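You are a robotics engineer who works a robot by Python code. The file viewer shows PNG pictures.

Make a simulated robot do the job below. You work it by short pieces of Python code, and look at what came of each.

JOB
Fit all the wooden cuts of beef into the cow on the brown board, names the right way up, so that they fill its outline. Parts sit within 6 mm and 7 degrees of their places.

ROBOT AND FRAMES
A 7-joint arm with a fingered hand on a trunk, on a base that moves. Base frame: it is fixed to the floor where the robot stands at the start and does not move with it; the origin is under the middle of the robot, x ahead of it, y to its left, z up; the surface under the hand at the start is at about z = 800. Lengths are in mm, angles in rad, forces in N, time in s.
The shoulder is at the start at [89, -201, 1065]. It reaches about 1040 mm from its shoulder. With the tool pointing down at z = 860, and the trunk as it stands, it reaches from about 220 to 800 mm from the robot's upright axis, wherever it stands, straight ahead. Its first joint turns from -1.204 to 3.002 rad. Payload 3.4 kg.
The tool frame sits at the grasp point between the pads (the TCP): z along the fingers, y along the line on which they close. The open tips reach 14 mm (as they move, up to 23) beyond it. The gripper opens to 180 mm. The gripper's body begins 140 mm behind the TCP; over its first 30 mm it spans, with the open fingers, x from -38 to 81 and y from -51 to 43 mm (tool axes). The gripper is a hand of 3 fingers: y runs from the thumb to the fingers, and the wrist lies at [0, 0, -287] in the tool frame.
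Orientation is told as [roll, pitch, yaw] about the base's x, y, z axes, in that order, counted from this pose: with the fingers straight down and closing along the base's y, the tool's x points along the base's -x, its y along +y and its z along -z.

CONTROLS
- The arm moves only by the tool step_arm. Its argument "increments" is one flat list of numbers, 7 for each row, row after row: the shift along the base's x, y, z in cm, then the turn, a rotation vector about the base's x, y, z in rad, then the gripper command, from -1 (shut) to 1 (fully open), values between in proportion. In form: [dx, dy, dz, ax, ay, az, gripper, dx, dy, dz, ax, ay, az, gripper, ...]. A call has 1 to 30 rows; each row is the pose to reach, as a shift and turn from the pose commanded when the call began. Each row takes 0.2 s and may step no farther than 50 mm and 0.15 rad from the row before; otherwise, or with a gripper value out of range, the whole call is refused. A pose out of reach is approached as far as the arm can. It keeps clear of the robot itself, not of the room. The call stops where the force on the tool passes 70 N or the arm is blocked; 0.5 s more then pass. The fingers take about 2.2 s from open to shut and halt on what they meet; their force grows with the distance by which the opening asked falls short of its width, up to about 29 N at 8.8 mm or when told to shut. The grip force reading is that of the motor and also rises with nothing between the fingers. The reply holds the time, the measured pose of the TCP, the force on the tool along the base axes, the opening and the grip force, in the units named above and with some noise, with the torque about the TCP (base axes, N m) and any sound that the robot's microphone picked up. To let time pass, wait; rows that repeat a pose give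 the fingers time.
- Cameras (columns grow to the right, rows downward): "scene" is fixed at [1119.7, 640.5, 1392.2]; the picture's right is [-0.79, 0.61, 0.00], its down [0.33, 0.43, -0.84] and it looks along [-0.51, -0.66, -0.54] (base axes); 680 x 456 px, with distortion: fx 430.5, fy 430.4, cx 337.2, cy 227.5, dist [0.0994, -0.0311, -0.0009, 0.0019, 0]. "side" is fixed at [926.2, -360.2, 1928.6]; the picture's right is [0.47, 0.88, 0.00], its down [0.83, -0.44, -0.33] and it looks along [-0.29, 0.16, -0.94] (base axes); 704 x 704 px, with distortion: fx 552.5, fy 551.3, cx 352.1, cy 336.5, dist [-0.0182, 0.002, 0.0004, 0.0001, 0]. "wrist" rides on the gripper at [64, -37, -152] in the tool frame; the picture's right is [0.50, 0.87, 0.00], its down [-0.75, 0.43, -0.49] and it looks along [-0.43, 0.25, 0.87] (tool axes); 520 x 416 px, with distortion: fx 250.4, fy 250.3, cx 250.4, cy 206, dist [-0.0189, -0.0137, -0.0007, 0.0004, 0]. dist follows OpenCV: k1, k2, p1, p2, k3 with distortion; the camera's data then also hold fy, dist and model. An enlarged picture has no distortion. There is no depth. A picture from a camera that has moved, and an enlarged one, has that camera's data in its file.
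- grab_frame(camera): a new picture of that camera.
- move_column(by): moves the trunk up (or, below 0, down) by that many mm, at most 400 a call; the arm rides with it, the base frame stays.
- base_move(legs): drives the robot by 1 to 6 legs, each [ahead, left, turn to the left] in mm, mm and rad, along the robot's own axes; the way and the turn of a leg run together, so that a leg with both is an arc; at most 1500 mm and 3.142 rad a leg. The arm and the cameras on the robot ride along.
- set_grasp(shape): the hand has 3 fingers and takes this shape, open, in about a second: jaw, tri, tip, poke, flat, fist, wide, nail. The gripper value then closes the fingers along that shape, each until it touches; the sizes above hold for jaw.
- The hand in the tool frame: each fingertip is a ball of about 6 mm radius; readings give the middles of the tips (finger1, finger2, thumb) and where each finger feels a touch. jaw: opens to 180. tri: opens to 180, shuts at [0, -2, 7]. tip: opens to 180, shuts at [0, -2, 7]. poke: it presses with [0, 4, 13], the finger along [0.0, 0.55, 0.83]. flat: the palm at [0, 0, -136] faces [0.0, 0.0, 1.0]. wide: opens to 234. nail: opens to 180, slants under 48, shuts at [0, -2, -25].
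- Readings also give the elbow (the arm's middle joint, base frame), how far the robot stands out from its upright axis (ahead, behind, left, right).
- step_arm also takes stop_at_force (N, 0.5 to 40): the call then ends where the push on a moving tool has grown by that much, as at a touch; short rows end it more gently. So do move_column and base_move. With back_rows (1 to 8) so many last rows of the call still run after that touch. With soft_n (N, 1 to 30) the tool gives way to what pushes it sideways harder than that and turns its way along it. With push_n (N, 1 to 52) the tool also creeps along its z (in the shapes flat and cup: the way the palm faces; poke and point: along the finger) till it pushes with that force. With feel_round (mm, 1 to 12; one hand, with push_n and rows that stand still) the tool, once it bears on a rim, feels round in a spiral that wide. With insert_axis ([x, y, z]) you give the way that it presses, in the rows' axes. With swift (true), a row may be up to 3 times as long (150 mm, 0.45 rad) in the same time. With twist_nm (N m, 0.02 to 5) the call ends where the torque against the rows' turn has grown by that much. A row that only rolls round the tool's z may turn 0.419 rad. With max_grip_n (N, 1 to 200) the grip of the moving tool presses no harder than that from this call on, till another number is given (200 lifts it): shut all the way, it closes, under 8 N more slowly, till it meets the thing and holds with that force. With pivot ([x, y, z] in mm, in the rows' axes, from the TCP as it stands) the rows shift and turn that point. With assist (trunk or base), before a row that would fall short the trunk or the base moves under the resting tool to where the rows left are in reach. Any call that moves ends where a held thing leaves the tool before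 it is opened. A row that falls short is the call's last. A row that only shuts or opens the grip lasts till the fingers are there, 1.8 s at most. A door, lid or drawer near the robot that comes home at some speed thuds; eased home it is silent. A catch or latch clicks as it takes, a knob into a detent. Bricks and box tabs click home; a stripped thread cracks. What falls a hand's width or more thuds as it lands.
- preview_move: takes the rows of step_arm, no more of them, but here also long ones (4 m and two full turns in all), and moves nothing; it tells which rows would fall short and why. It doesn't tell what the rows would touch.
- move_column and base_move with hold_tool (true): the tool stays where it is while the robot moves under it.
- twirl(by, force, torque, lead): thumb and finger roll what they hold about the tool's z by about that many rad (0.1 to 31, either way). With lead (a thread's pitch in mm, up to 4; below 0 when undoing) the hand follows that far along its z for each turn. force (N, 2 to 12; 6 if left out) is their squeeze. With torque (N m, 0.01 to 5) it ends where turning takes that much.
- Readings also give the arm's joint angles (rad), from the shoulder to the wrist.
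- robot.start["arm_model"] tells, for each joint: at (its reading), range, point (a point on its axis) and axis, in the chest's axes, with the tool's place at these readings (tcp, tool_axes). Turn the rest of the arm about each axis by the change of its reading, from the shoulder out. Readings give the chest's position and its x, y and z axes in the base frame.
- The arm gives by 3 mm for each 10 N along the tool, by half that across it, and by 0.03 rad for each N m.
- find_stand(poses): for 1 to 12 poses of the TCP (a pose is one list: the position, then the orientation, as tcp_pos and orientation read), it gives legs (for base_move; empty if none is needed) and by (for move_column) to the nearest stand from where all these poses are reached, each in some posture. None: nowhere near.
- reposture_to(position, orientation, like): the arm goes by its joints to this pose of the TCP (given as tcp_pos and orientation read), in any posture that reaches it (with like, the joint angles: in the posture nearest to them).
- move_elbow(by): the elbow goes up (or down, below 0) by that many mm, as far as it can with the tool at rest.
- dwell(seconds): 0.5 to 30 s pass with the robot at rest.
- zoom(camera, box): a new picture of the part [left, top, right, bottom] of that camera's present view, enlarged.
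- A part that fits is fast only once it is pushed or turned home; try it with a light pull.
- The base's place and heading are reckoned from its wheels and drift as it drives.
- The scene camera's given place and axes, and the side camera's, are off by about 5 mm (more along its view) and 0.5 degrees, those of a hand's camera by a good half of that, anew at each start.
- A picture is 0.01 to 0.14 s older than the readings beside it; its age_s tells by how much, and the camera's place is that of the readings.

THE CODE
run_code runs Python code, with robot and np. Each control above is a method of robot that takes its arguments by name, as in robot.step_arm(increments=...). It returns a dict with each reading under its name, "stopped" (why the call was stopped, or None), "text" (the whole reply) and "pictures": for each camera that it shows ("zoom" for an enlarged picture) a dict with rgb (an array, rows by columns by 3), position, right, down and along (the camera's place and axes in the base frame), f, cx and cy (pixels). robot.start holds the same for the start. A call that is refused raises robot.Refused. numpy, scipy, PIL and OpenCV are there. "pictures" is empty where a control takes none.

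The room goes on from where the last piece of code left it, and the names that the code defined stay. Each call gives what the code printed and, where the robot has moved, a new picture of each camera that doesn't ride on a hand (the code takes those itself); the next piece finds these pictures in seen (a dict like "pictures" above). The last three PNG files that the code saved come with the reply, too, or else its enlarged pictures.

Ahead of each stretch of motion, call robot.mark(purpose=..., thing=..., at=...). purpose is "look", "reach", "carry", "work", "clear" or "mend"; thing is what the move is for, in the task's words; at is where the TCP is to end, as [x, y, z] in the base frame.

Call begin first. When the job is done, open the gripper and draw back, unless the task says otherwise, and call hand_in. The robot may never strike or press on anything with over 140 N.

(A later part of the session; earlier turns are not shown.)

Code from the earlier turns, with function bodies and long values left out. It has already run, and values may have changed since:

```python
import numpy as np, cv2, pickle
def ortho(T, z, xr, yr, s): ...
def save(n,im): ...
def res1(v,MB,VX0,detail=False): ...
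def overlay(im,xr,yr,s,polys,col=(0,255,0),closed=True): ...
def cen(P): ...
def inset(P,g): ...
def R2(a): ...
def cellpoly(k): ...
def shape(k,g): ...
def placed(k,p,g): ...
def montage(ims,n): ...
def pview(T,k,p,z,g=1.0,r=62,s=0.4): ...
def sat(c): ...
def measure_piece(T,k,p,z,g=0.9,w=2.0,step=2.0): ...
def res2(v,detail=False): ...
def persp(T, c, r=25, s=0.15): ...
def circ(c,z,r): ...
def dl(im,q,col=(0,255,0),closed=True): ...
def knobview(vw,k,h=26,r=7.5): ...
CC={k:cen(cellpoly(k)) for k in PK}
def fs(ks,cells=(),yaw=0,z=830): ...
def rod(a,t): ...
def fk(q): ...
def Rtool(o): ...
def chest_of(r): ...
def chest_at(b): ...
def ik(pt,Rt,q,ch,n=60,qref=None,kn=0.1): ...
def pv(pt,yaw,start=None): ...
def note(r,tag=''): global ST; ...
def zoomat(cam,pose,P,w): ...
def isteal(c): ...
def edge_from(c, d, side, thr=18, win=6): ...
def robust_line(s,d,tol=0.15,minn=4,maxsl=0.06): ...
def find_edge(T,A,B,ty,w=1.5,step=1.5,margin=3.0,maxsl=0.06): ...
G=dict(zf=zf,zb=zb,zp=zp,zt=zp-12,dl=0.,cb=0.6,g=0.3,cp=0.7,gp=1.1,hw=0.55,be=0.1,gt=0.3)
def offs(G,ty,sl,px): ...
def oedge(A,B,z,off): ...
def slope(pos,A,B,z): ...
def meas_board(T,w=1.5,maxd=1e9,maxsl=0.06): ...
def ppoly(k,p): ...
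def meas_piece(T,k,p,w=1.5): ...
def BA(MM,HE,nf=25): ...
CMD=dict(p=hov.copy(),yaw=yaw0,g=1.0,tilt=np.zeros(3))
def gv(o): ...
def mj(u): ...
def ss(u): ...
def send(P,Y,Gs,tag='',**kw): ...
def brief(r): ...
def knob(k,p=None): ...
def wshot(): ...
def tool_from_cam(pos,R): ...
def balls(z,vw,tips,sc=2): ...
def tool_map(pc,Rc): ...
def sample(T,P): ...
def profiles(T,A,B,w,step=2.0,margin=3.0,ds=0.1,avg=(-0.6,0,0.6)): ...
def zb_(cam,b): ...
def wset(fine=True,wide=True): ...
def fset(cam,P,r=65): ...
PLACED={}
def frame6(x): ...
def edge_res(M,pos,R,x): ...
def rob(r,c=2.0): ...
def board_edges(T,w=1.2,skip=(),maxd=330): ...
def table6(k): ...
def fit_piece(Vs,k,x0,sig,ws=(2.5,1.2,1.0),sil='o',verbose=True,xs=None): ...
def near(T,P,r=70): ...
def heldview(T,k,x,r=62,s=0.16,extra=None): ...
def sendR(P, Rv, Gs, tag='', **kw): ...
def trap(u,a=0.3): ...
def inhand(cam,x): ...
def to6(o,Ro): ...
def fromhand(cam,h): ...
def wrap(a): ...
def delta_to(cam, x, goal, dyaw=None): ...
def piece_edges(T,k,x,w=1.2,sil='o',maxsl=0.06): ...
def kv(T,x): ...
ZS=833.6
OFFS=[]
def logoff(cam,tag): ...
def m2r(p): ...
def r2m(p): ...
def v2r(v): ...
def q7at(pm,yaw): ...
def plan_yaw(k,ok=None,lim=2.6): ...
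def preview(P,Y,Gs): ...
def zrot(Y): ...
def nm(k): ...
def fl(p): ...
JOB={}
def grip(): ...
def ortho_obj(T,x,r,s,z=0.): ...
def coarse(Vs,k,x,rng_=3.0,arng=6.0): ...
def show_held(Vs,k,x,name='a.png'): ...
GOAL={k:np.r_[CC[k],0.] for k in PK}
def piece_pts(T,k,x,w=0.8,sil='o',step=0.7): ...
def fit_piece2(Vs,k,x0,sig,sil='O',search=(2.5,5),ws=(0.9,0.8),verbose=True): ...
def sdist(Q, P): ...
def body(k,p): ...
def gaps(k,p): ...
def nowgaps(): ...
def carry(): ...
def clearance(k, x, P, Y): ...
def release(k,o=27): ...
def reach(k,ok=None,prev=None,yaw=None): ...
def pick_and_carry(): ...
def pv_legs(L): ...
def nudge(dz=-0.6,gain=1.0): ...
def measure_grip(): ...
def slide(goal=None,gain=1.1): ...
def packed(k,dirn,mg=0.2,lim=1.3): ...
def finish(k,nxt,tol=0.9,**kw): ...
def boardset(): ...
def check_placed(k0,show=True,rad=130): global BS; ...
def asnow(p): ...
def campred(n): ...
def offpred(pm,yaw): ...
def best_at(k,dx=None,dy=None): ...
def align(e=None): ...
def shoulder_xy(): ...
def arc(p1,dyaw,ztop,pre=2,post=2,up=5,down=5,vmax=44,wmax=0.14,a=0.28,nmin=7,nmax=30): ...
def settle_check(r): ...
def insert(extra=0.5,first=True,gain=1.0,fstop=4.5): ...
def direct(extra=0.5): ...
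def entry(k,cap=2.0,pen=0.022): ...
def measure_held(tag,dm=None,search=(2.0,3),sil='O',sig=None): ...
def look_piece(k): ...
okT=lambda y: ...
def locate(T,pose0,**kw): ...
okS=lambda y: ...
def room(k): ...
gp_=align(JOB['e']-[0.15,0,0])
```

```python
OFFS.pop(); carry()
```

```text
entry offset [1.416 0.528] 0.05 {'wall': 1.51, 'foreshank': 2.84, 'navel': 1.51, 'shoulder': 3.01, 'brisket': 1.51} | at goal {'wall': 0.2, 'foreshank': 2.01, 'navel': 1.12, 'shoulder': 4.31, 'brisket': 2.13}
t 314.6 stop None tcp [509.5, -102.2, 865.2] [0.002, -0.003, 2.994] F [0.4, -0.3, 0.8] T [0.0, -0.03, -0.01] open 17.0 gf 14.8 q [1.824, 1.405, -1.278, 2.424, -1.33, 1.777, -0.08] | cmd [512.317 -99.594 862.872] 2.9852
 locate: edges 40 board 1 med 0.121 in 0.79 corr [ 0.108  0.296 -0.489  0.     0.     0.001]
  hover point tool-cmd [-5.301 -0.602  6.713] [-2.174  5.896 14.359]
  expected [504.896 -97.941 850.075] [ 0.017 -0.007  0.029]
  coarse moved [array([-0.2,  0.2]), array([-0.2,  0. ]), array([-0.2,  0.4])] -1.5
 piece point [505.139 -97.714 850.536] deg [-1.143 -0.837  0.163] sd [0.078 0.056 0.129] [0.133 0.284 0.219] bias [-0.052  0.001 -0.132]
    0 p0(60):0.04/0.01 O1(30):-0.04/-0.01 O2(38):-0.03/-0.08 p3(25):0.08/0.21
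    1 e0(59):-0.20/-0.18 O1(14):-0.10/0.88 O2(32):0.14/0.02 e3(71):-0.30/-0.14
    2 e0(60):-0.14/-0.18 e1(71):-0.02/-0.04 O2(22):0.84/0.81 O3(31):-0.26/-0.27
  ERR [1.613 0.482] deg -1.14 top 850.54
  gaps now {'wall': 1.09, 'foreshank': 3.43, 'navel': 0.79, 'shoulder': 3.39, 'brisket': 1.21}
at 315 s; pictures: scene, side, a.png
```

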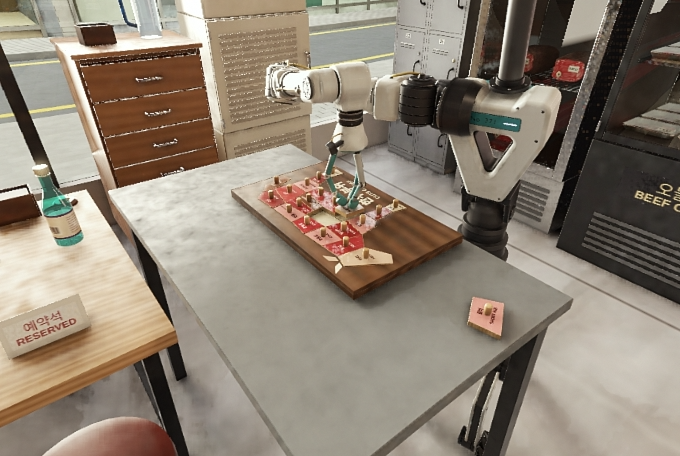

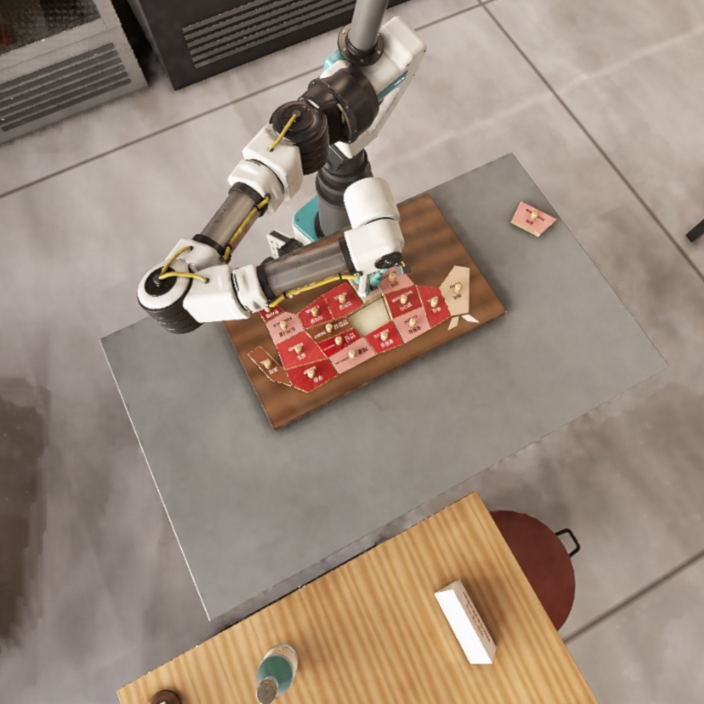

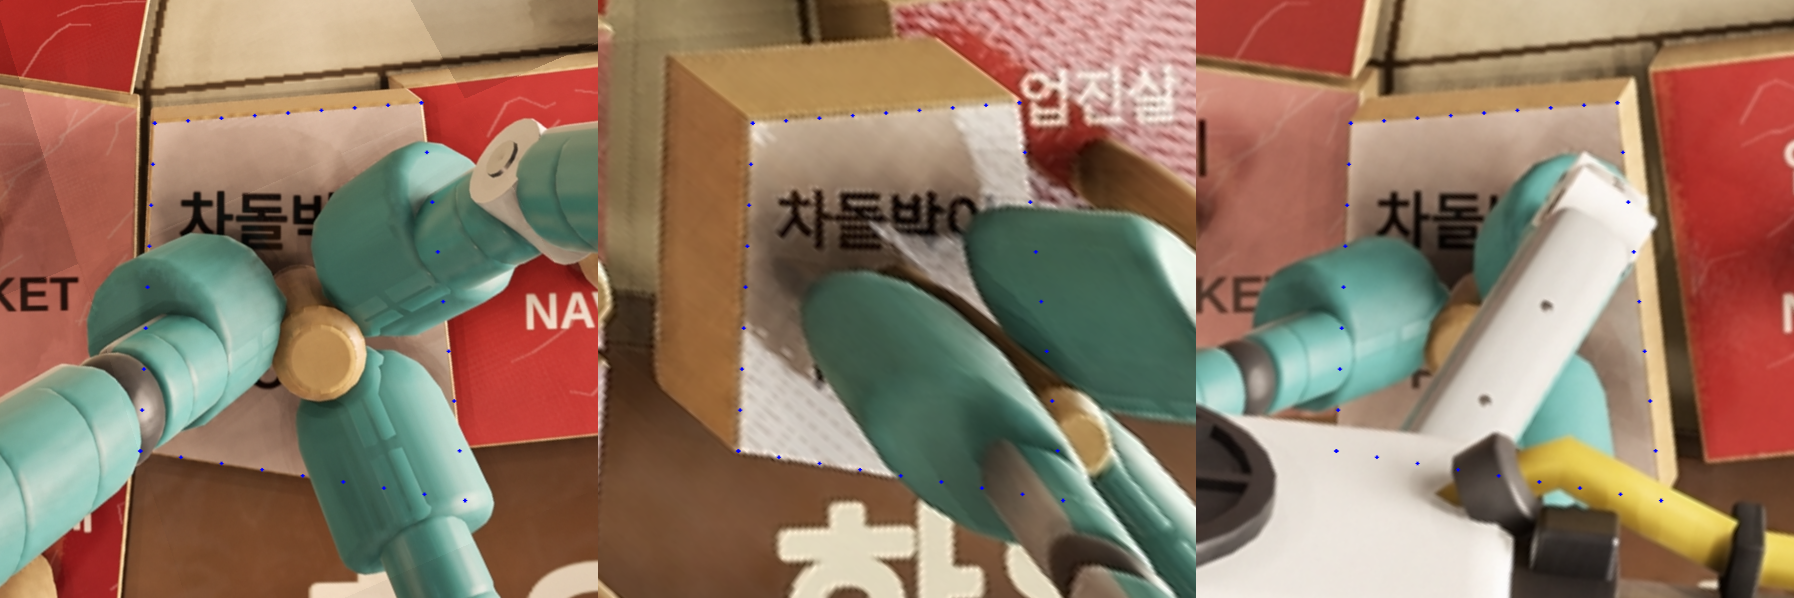

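```python
GOAL['point'][1]+=0.2
direct(); finish('point','shortrib',tol=0.9)
```

```text
gaps now {'wall': 1.09, 'foreshank': 3.43, 'navel': 0.79, 'shoulder': 3.39, 'brisket': 1.21}
t 316.4 stop stopped in row 6: the force on the tool changed by as much as was asked; the commanded pose now lies on the row's line, as far along as the tool got tcp [509.1, -102.6, 858.8] [0.0, -0.004, 3.012] F [-0.9, 0.1, -0.6] T [0.01, -0.01, 0.0] open 17.0 gf 15.0 q [1.803, 1.408, -1.283, 2.429, -1.351, 1.761, -0.101] | cmd [510.749 -99.828 845.436] 3.005
  asked [ -1.567  -0.243 -17.437] 1.14
 locate: edges 42 board 1 med 0.11 in 0.71 corr [ 0.376  3.192 -9.503 -0.001 -0.003 -0.   ]
 locate: edges 35 board 5 med 0.08 in 0.79 corr [-0.047  4.341 -8.487  0.008 -0.001  0.001]
  seated point tool-cmd [-3.61   0.249 16.307] [ 0.656  8.001 12.343]
  expected [505.176 -97.075 842.704] [-0.122 -0.672  0.272]
  coarse moved [array([-0.4,  0.4]), array([0.4, 1.6]), array([-0.4,  0.6])] 0.0
 piece point [504.735 -96.463 842.622] deg [-0.144 -0.421  1.859] sd [0.088 0.069 0.145] [0.182 0.32  0.255] bias [ 0.076 -0.018 -0.097]
    0 p0(60):0.07/-0.00 p1(26):-0.06/0.00 p2(37):0.09/0.02 p3(22):-0.10/0.05
    1 e0(58):0.08/0.14 e1(22):-0.15/-0.05 e2(32):0.07/-0.13 e3(66):-0.29/0.09
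    2 e0(60):-0.02/-0.07 e1(64):-0.10/-0.21 e3(27):-0.19/-0.19
  ERR [0.973 1.591] deg -0.14 top 842.62
  gaps now {'wall': 0.73, 'foreshank': 2.1, 'navel': 2.71, 'shoulder': 2.48, 'brisket': 0.37}
  NOT SEATED? time_s: 316.4
tcp_pos: [509.1, -102.6, 858.8]
orientation: [0.0, -0.004, 3.012]
contact_force: [-0.9, 0.1, -0.6]
torque: [0.01, -0.01, 0.0]
opening: 17.0
grip_force: 15.0
shape: jaw
fingertips: [[5.7, 4.0, 6.1], [-8.4, 5.0, 5.0], [-0.7, -13.5, 6.2]]
touch: [[2.9, 1.2, 6.0], [-6.5, 2.2, 6.0], [0.5, -10.3, 5.8]]
joint angles: [1.803, 1.408, -1.283, 2.429, -1.351, 1.761, -0.101]
elbow: [460.0, -443.0, 1074.9]
joints allow a turn about the tool's z of: [3.142, -2.793]
trunk travel left (down, up): [-176.0, 366.0]
robot x, y, heading: [114.6, 55.7, 0.301]
stands out: [438.0, 282.0, 259.0, 655.0]
chest position: [188.8, 69.6, 1069.2]
chest axes: [[0.9294, 0.2875, -0.2314], [-0.2943, 0.9557, 0.0054], [0.2227, 0.0631, 0.9728]]
stopped in row 6: the force on the tool changed by as much as was asked; the commanded pose now lies on the row's line, as far along as the tool got
at 316 s; pictures: scene, side, a.png, c.png
```

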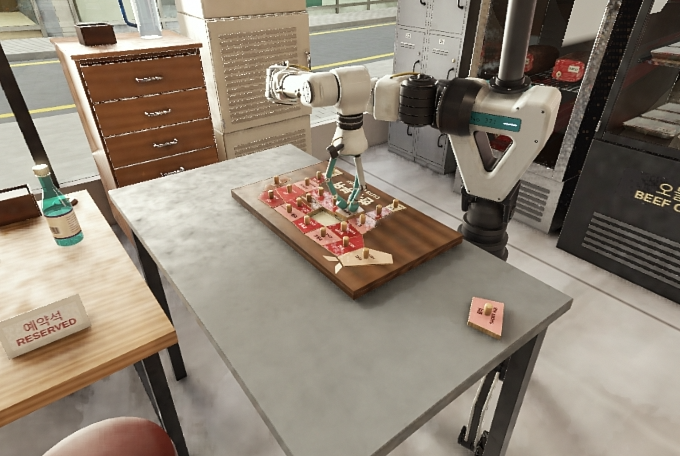

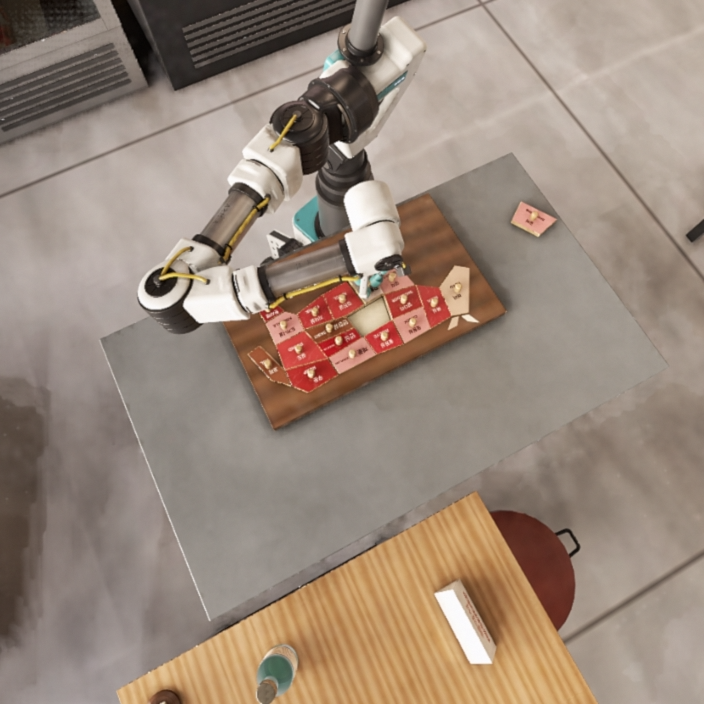

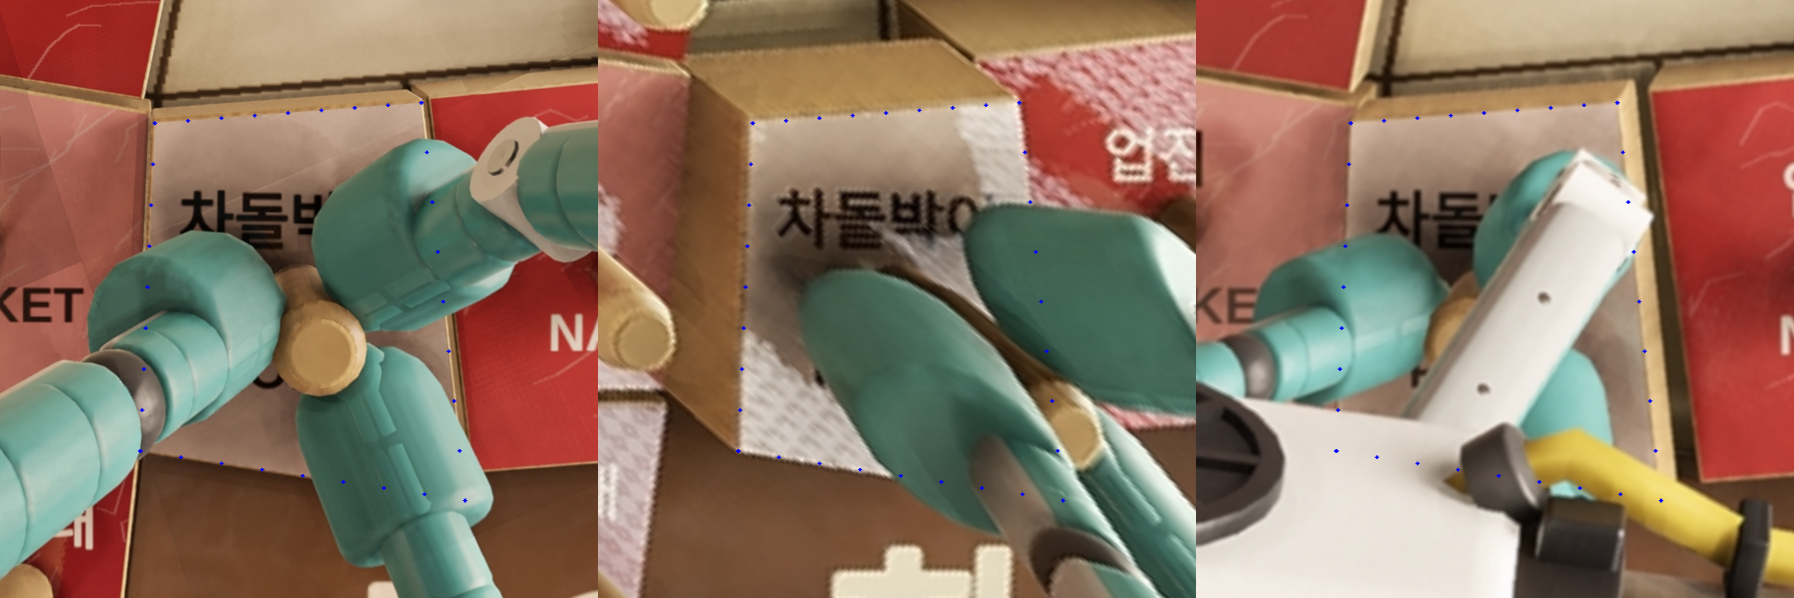

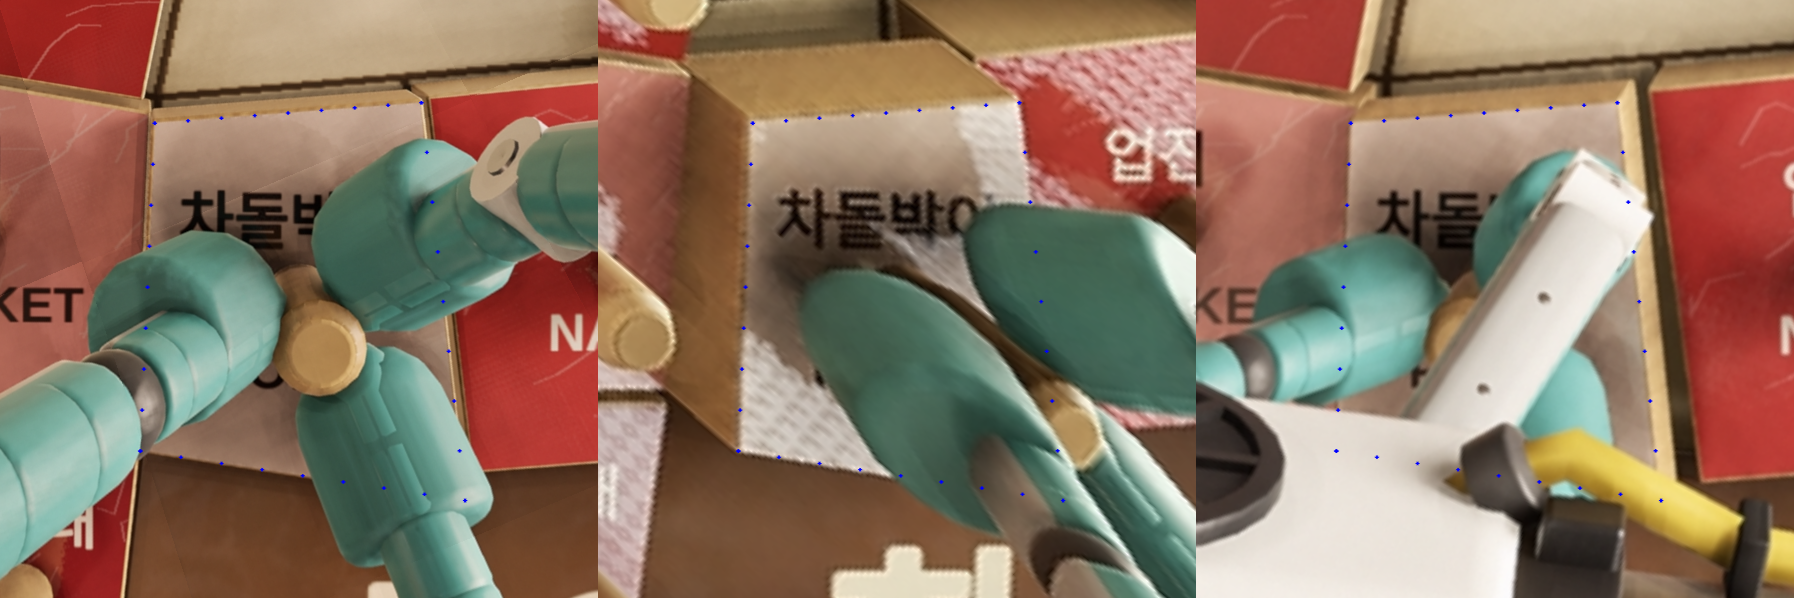

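```python
print(G)
print(cellpoly('point'), CC['point'])
xr,yr,s=(455,495),(-140,-60),0.09
def mark(im,S,col):
    for i in range(len(S)):
        for t in np.linspace(0,1,13):
            q=S[i]*(1-t)+S[(i+1)%len(S)]*t; cv2.circle(im,(int(round((yr[1]-q[1])/s*16)),int(round((xr[1]-q[0])/s*16))),22,col,-1,cv2.LINE_AA,4)
    return im
ims=[]
for z in (831.3,821.6):
    ims.append(np.hstack([mark(ortho(B_,z,xr,yr,s),cellpoly('point'),(0,0,255)) for B_ in BS]))
save('a.png',np.vstack(ims))
```

```text
{'zf': np.float64(821.603642935475), 'zb': np.float64(831.3029897549029), 'zp': np.float64(816.6125923499168), 'zt': np.float64(803.2535714738276), 'dl': np.float64(-0.3079724025269315), 'cb': np.float64(0.08703033692492225), 'g': np.float64(0.6074229076578483), 'cp': np.float64(0.40044248333391214), 'gp': np.float64(1.0707386837477046), 'hw': np.float64(0.8948670758504749), 'be': np.float64(0.3783688606086553), 'gt': np.float64(1.1153607882796257)}
[[ 534.083  -73.245]
 [ 537.646 -119.15 ]
 [ 469.692 -126.612]
 [ 478.187  -70.787]] [503.905 -98.281]
at 316 s; pictures: a.png
```

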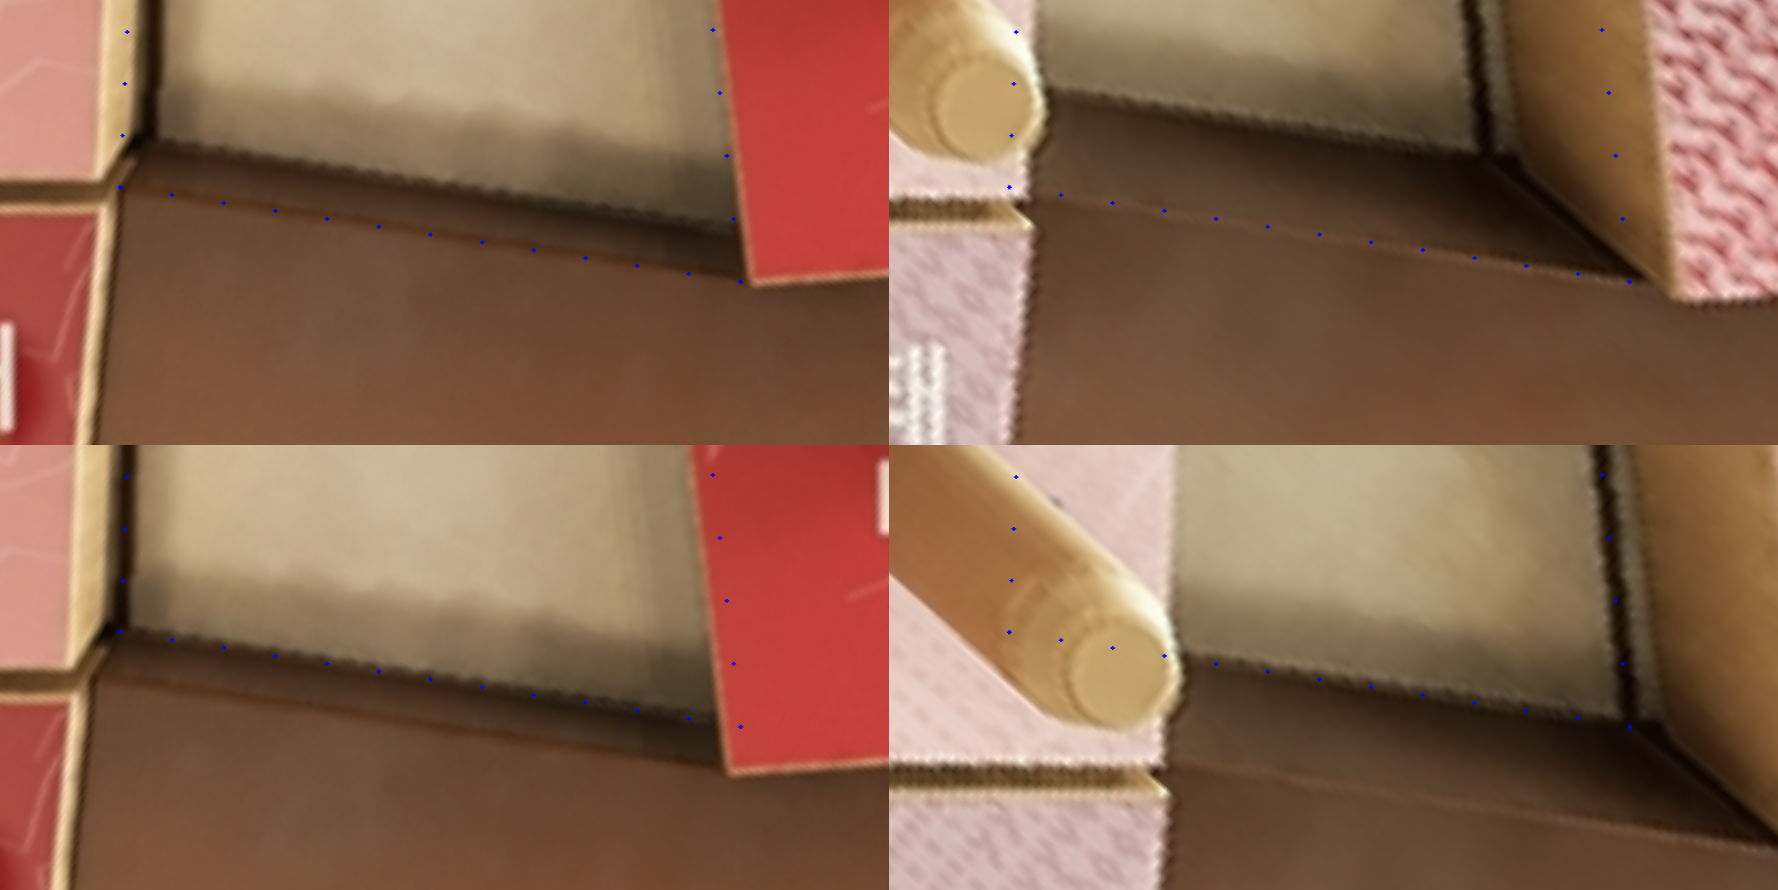

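```python
OFFS.pop()
CMD['p']=np.array([512.1,-99.55,854.9]); JOB['yawm']=CMD['yaw']
measure_held('stuck',np.zeros(3),search=(1.5,2),sil='O',sig=[1,1,.8,.02,.03,.03]); nowgaps()
x=JOB['x']; o,Ro=frame6(x); S=inset(cellpoly('point'),G['g'])-CC['point']
print('bottom corners',[np.round(o+Ro@np.r_[q,-12],2) for q in S])
k='point'; ims=[]
for V in JOB['Vs']:
    im=ortho(V,831.3,(460,545),(-140,-55),0.142)[:598,:598].copy()
    for Sx,col in ((cellpoly('point'),(0,0,255)),(np.array([(o+Ro@np.r_[q,-12])[:2] for q in S]),(0,255,0))):
        for i in range(len(Sx)):
            for t in np.linspace(0,1,11):
                q=Sx[i]*(1-t)+Sx[(i+1)%len(Sx)]*t; cv2.circle(im,(int(round((-55-q[1])/0.142*16)),int(round((545-q[0])/0.142*16))),18,col,-1,cv2.LINE_AA,4)
    ims.append(im)
save('b.png',np.hstack(ims))
```

```text
locate: edges 42 board 1 med 0.124 in 0.76 corr [ 0.121 -0.25  -0.622 -0.    -0.003 -0.   ]
 locate: edges 41 board 1 med 0.119 in 0.77 corr [-0.208  0.14   0.019  0.001  0.001  0.001]
  stuck point tool-cmd [-4.974 -0.035  6.856] [ 0.779  7.42  12.261]
  expected [504.733 -96.466 842.634] [-0.149 -0.414  1.825]
  coarse moved [array([-0.1, -0.1]), array([ 0.1, -0.1]), array([-0.1,  0.1])] 0.0
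 piece point [504.838 -96.538 842.693] deg [-0.143 -0.767  2.164] sd [0.078 0.063 0.127] [0.167 0.325 0.234] bias [-0.008 -0.024 -0.17 ]
    0 p0(60):0.01/-0.03 O1(22):0.60/0.68 p1(27):-0.08/-0.07 O2(39):-0.03/-0.06 p3(23):0.04/0.19
    1 e0(59):-0.23/-0.02 O1(14):-0.01/-0.24 O2(32):0.19/0.07 e3(71):-0.27/-0.10
    2 e0(60):-0.10/-0.10 e1(64):-0.09/-0.13 O2(15):1.09/-0.08 O3(26):-0.13/-0.08
  ERR [1.033 1.467] deg -0.14 top 842.69
  gaps now {'wall': 0.79, 'foreshank': 2.17, 'navel': 2.56, 'shoulder': 2.53, 'brisket': 0.51}
bottom corners [array([534.03, -72.33, 829.26]), array([ 537.41, -117.12,  829.73]), array([ 470.85, -124.25,  832.34]), array([479.26, -69.77, 831.29])]
at 316 s; pictures: a.png, b.png
```

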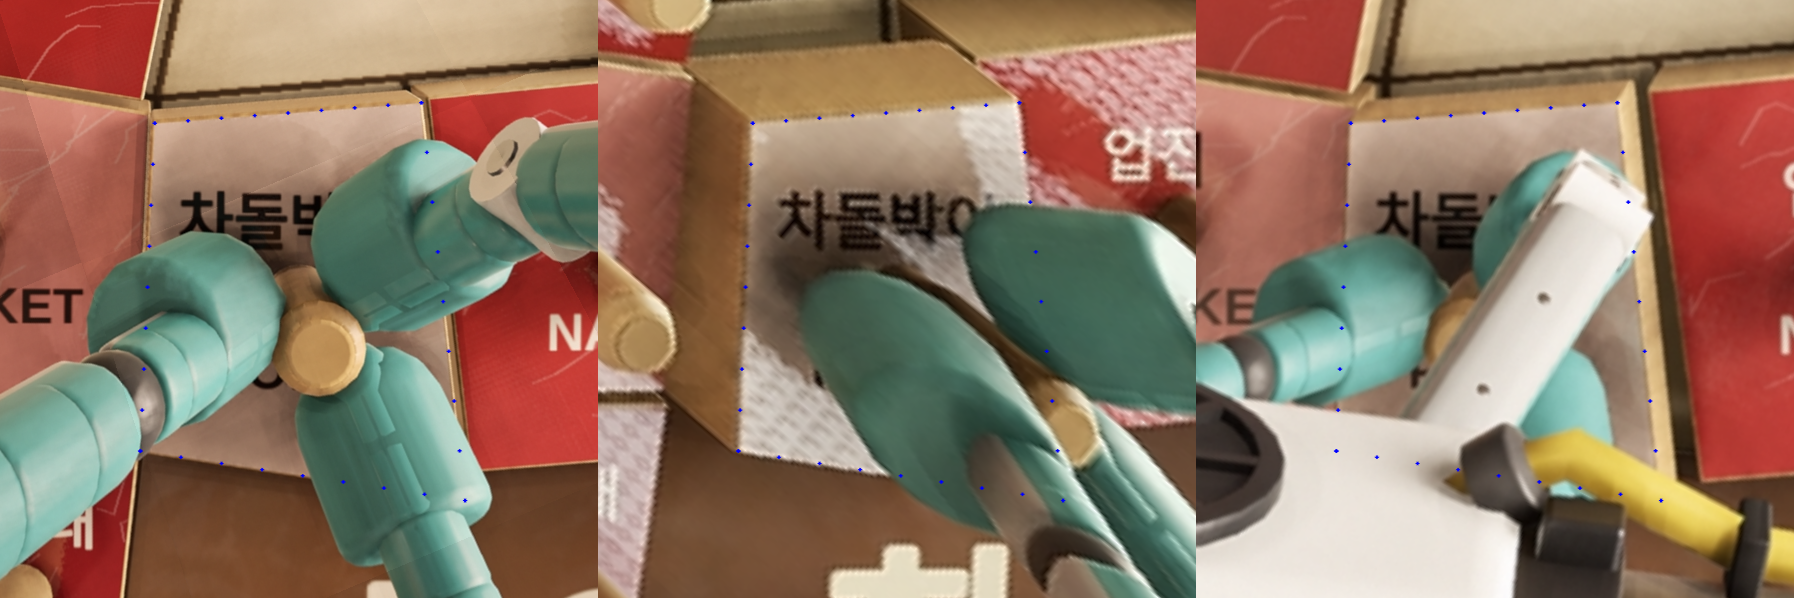

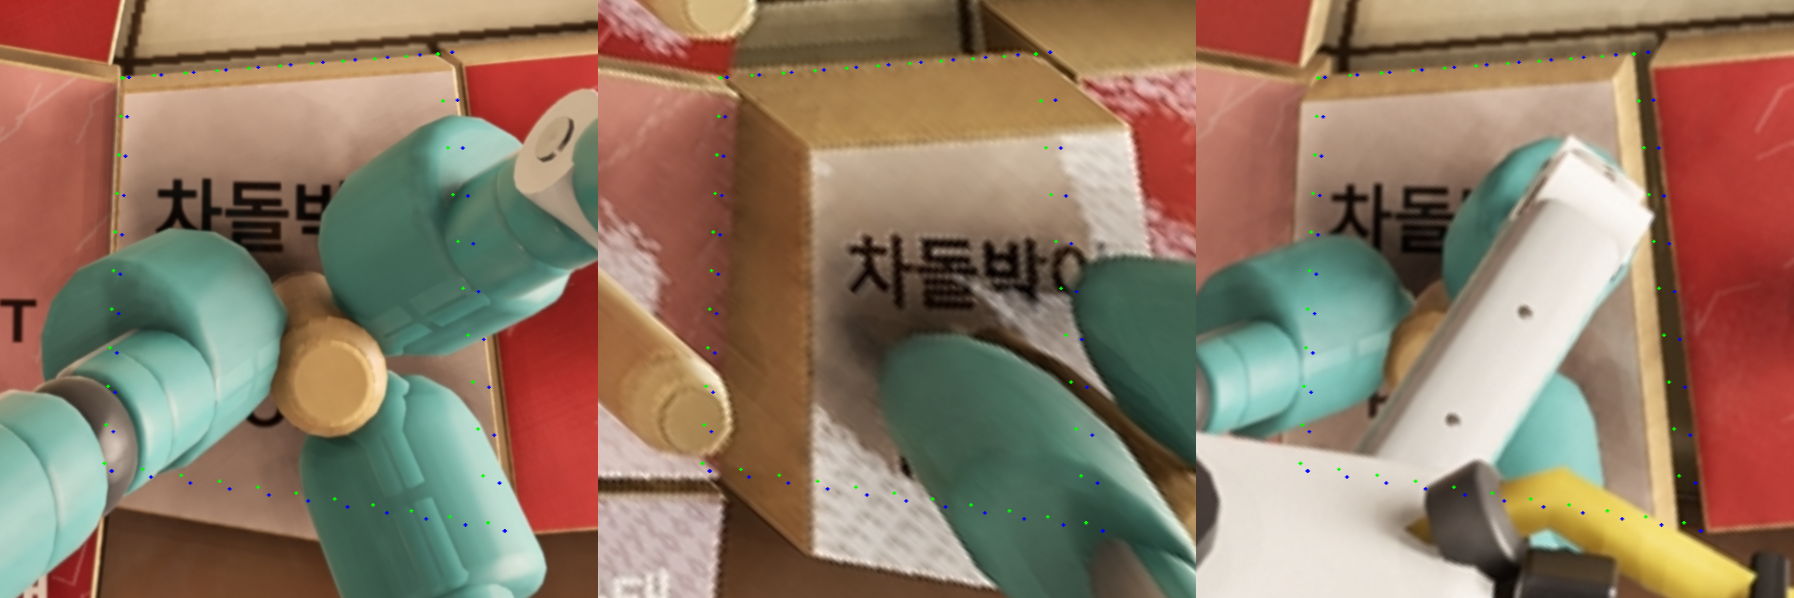

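```python
robot.mark(purpose='mend',thing=nm('point'),at=fl(CMD['p']+[-1,-1.3,-9.5]))
D=np.array([(0.7,-0.7,0.2),(1.1,-1.3,-0.8),(1.1,-1.3,-2.8),(0.8,-1.3,-4.9),(0.1,-1.3,-6.9),(-0.6,-1.3,-8.6),(-1.0,-1.3,-9.5)])
p0=CMD['p'].copy()
r=sendR([p0+v2r(d) for d in D],[[0,0,0]]*len(D),[-1]*len(D),'insert point',stop_at_force=4.5); brief(r)
measure_held('seated',D[-1],search=(1.8,2),sil=None,sig=[.8,.8,.6,.02,.025,.025]); settle_check(r)
```

```text
t 318.1 stop None tcp [507.5, -103.9, 849.1] [0.0, -0.002, 3.012] F [0.3, 0.7, 1.5] T [-0.01, -0.03, -0.04] open 16.9 gf 14.8 q [1.782, 1.422, -1.292, 2.442, -1.374, 1.744, -0.106] | cmd [ 511.092 -100.844  845.4  ] 3.005
 locate: edges 43 board 1 med 0.134 in 0.7 corr [-0.864  0.276 -0.541 -0.001  0.002  0.001]
 locate: edges 44 board 1 med 0.129 in 0.74 corr [-0.484  0.536 -0.134 -0.001  0.001 -0.   ]
  seated point tool-cmd [-5.5   -0.008  7.284] [-0.588  7.456 13.054]
  expected [503.301 -97.833 833.617] [-0.099 -0.847  2.164]
  coarse moved [array([0.4, 0.2]), array([-1. , -0.4]), array([ 0.4, -0. ])] -0.5
 piece point [503.855 -97.379 833.689] deg [-0.485  0.222 -0.349] sd [0.09  0.073 0.159] [0.18  0.367 0.269] bias [ 0.053 -0.025  0.101]
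    0 p0(60):0.01/0.01 p1(18):0.04/-0.04 p2(34):0.03/-0.01 p3(30):0.05/-0.03
    1 e0(57):0.00/0.05 e1(24):0.15/-0.03 e2(31):-0.14/-0.21 e3(48):-0.37/0.27
    2 e0(60):-0.23/-0.21 e1(69):0.35/0.30 e3(24):0.90/0.91
  ERR [0.401 0.765] deg -0.48 top 833.69
  gaps now {'wall': 0.2, 'foreshank': 1.91, 'navel': 1.79, 'shoulder': 3.35, 'brisket': 1.03}
  SEATED
at 318 s; pictures: scene, side, a.png
```

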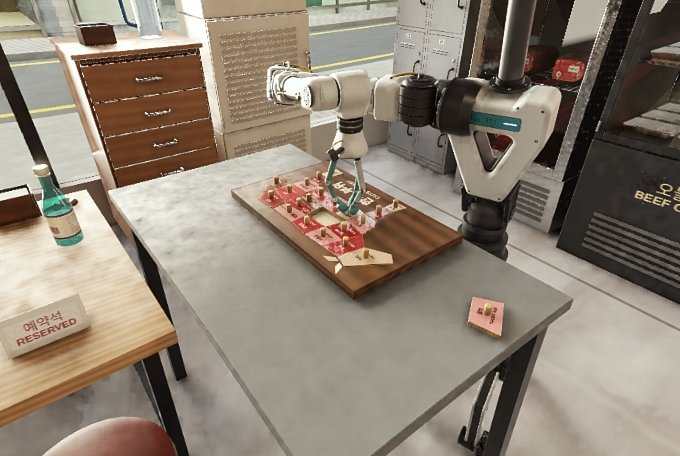

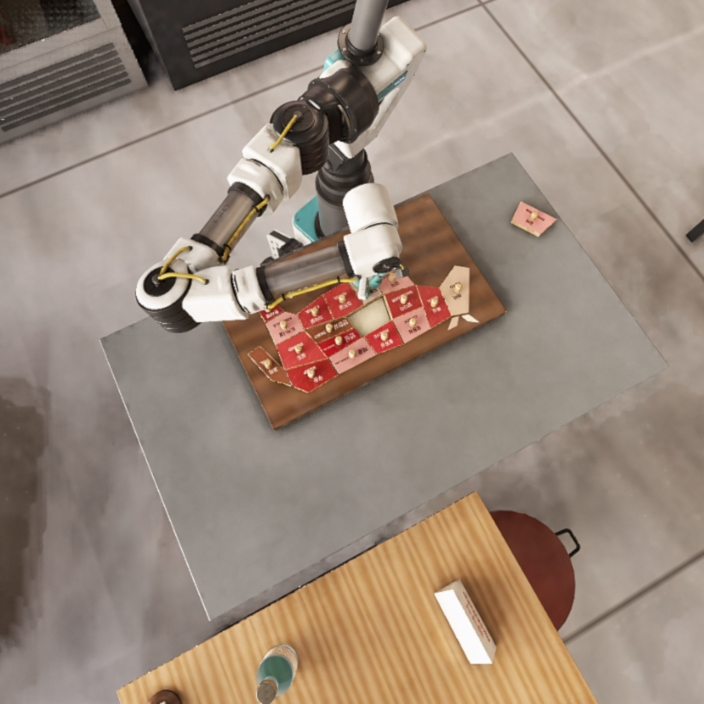

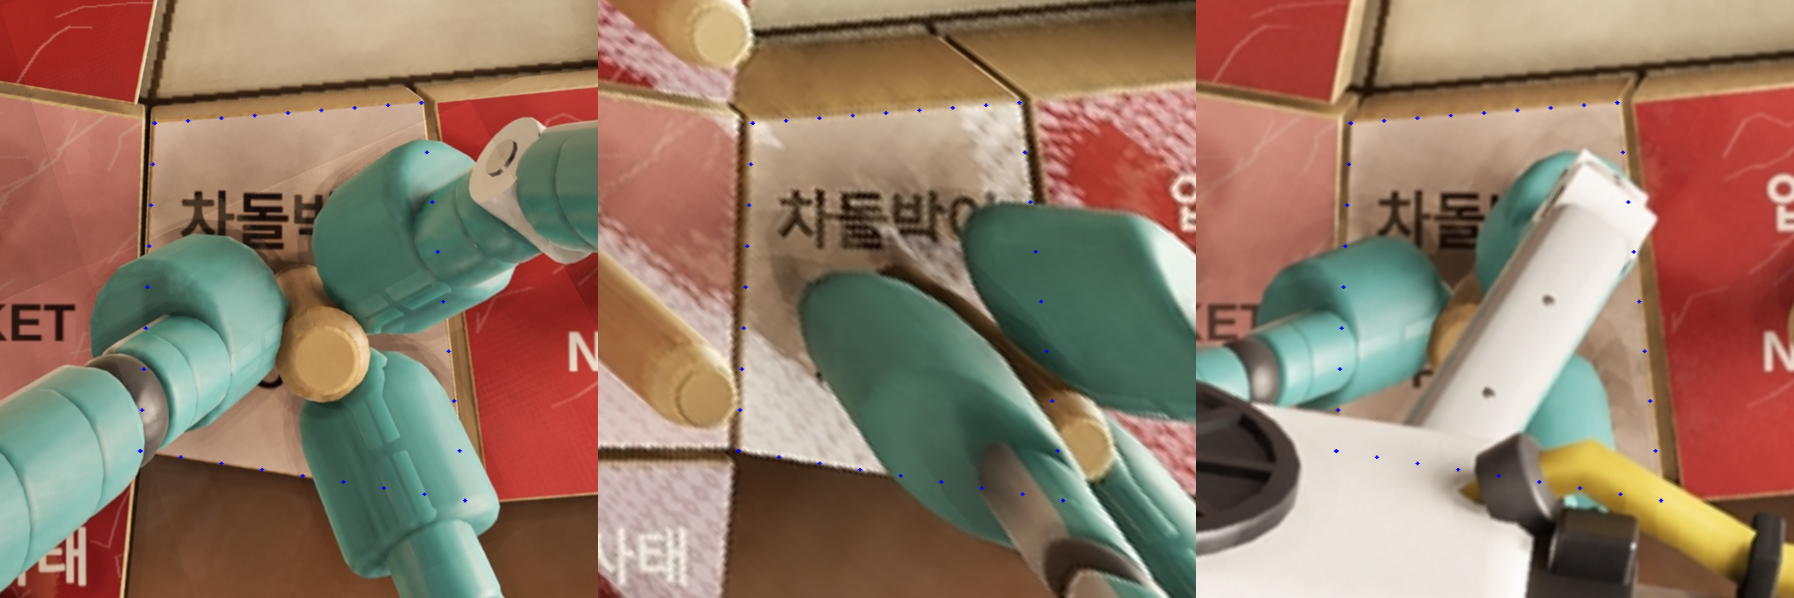

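```python
room('shortrib')
reach('shortrib',prev='point')
room('shortrib')
```

```text
shortrib [ 0.154  0.248 -0.056] {'wall': 48.37, 'navel': 1.22, 'chuck': 3.89, 'shoulder': 3.14, 'ribeye': 1.22, 'striploin': 1.65, 'tenderloin': 2.65, 'skirt': 2.48, 'brisket': 2.01, 'point': 1.23}
plan shortrib yaw 3.01 rot 1.11 q7 0.3 -1.43 q4 1.58 2.25 q2 0.11 1.44 err 0.0 0.0
released 26.9 [0.1, -0.2, -0.2]
t 324.1 stop None tcp [527.5, 328.2, 834.6] [0.0, -0.002, 3.012] F [0.8, -0.4, 0.4] T [0.0, 0.0, 0.02] open 32.3 gf 0.0 q [1.864, 0.112, -1.494, 1.593, -1.506, 1.653, 0.346] | cmd [530.498 331.413 831.898] 3.005
  forefoot off [-0.1   0.27] 0.16 deg top 833.56 sd 0.16 moved [ 0. -0.] 
  foreshank off [-0.58 -0.05] 0.31 deg top 833.54 sd 0.09 moved [ 0.1 -0.1] 
  navel off [ 0.02 -0.3 ] 0.63 deg top 833.41 sd 0.07 moved [ 0. -0.] 
  chuck off [0.66 2.58] -0.03 deg top 833.64 sd 0.16 moved [ 0.  -0.1] 
  shoulder off [1.1  2.29] 0.34 deg top 833.65 sd 0.08 moved [-0.  0.] 
  flank off [-0.39 -0.12] 0.00 deg top 833.45 sd 0.09 moved [-0.  0.] 
  ribeye off [0.03 1.75] -0.06 deg top 833.42 sd 0.08 moved [-0.  0.] 
  skirt off [ 1.62 -0.83] -0.21 deg top 833.73 sd 0.08 moved [-0.  0.] 
  brisket off [0.72 0.67] -0.12 deg top 833.49 sd 0.15 moved [-0.1 -0.2] 
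  point off [0.03 1.12] 0.02 deg top 833.53 sd 0.19 moved [0.1 0.2] 
 locate: edges 3 board 3 med 0.013 in 1.0 corr [ 0.5    0.351 -1.332 -0.    -0.     0.001]
 locate: edges 3 board 3 med 0.014 in 1.0 corr [-0.1    0.048 -1.504 -0.    -0.     0.001]
  pre shortrib tool-cmd [-7.595 -3.282  7.377] [-0.348  7.554 13.323]
  piece seen off by [0.179 0.088]
  centring shift [-0.265  0.413 -1.362]
shortrib [ 0.12   0.272 -0.024] {'wall': 48.38, 'navel': 1.21, 'chuck': 3.79, 'shoulder': 3.2, 'ribeye': 1.21, 'striploin': 1.66, 'tenderloin': 2.68, 'skirt': 2.48, 'brisket': 1.83, 'point': 1.25}
at 324 s; pictures: scene, side, b.png, a.png
```

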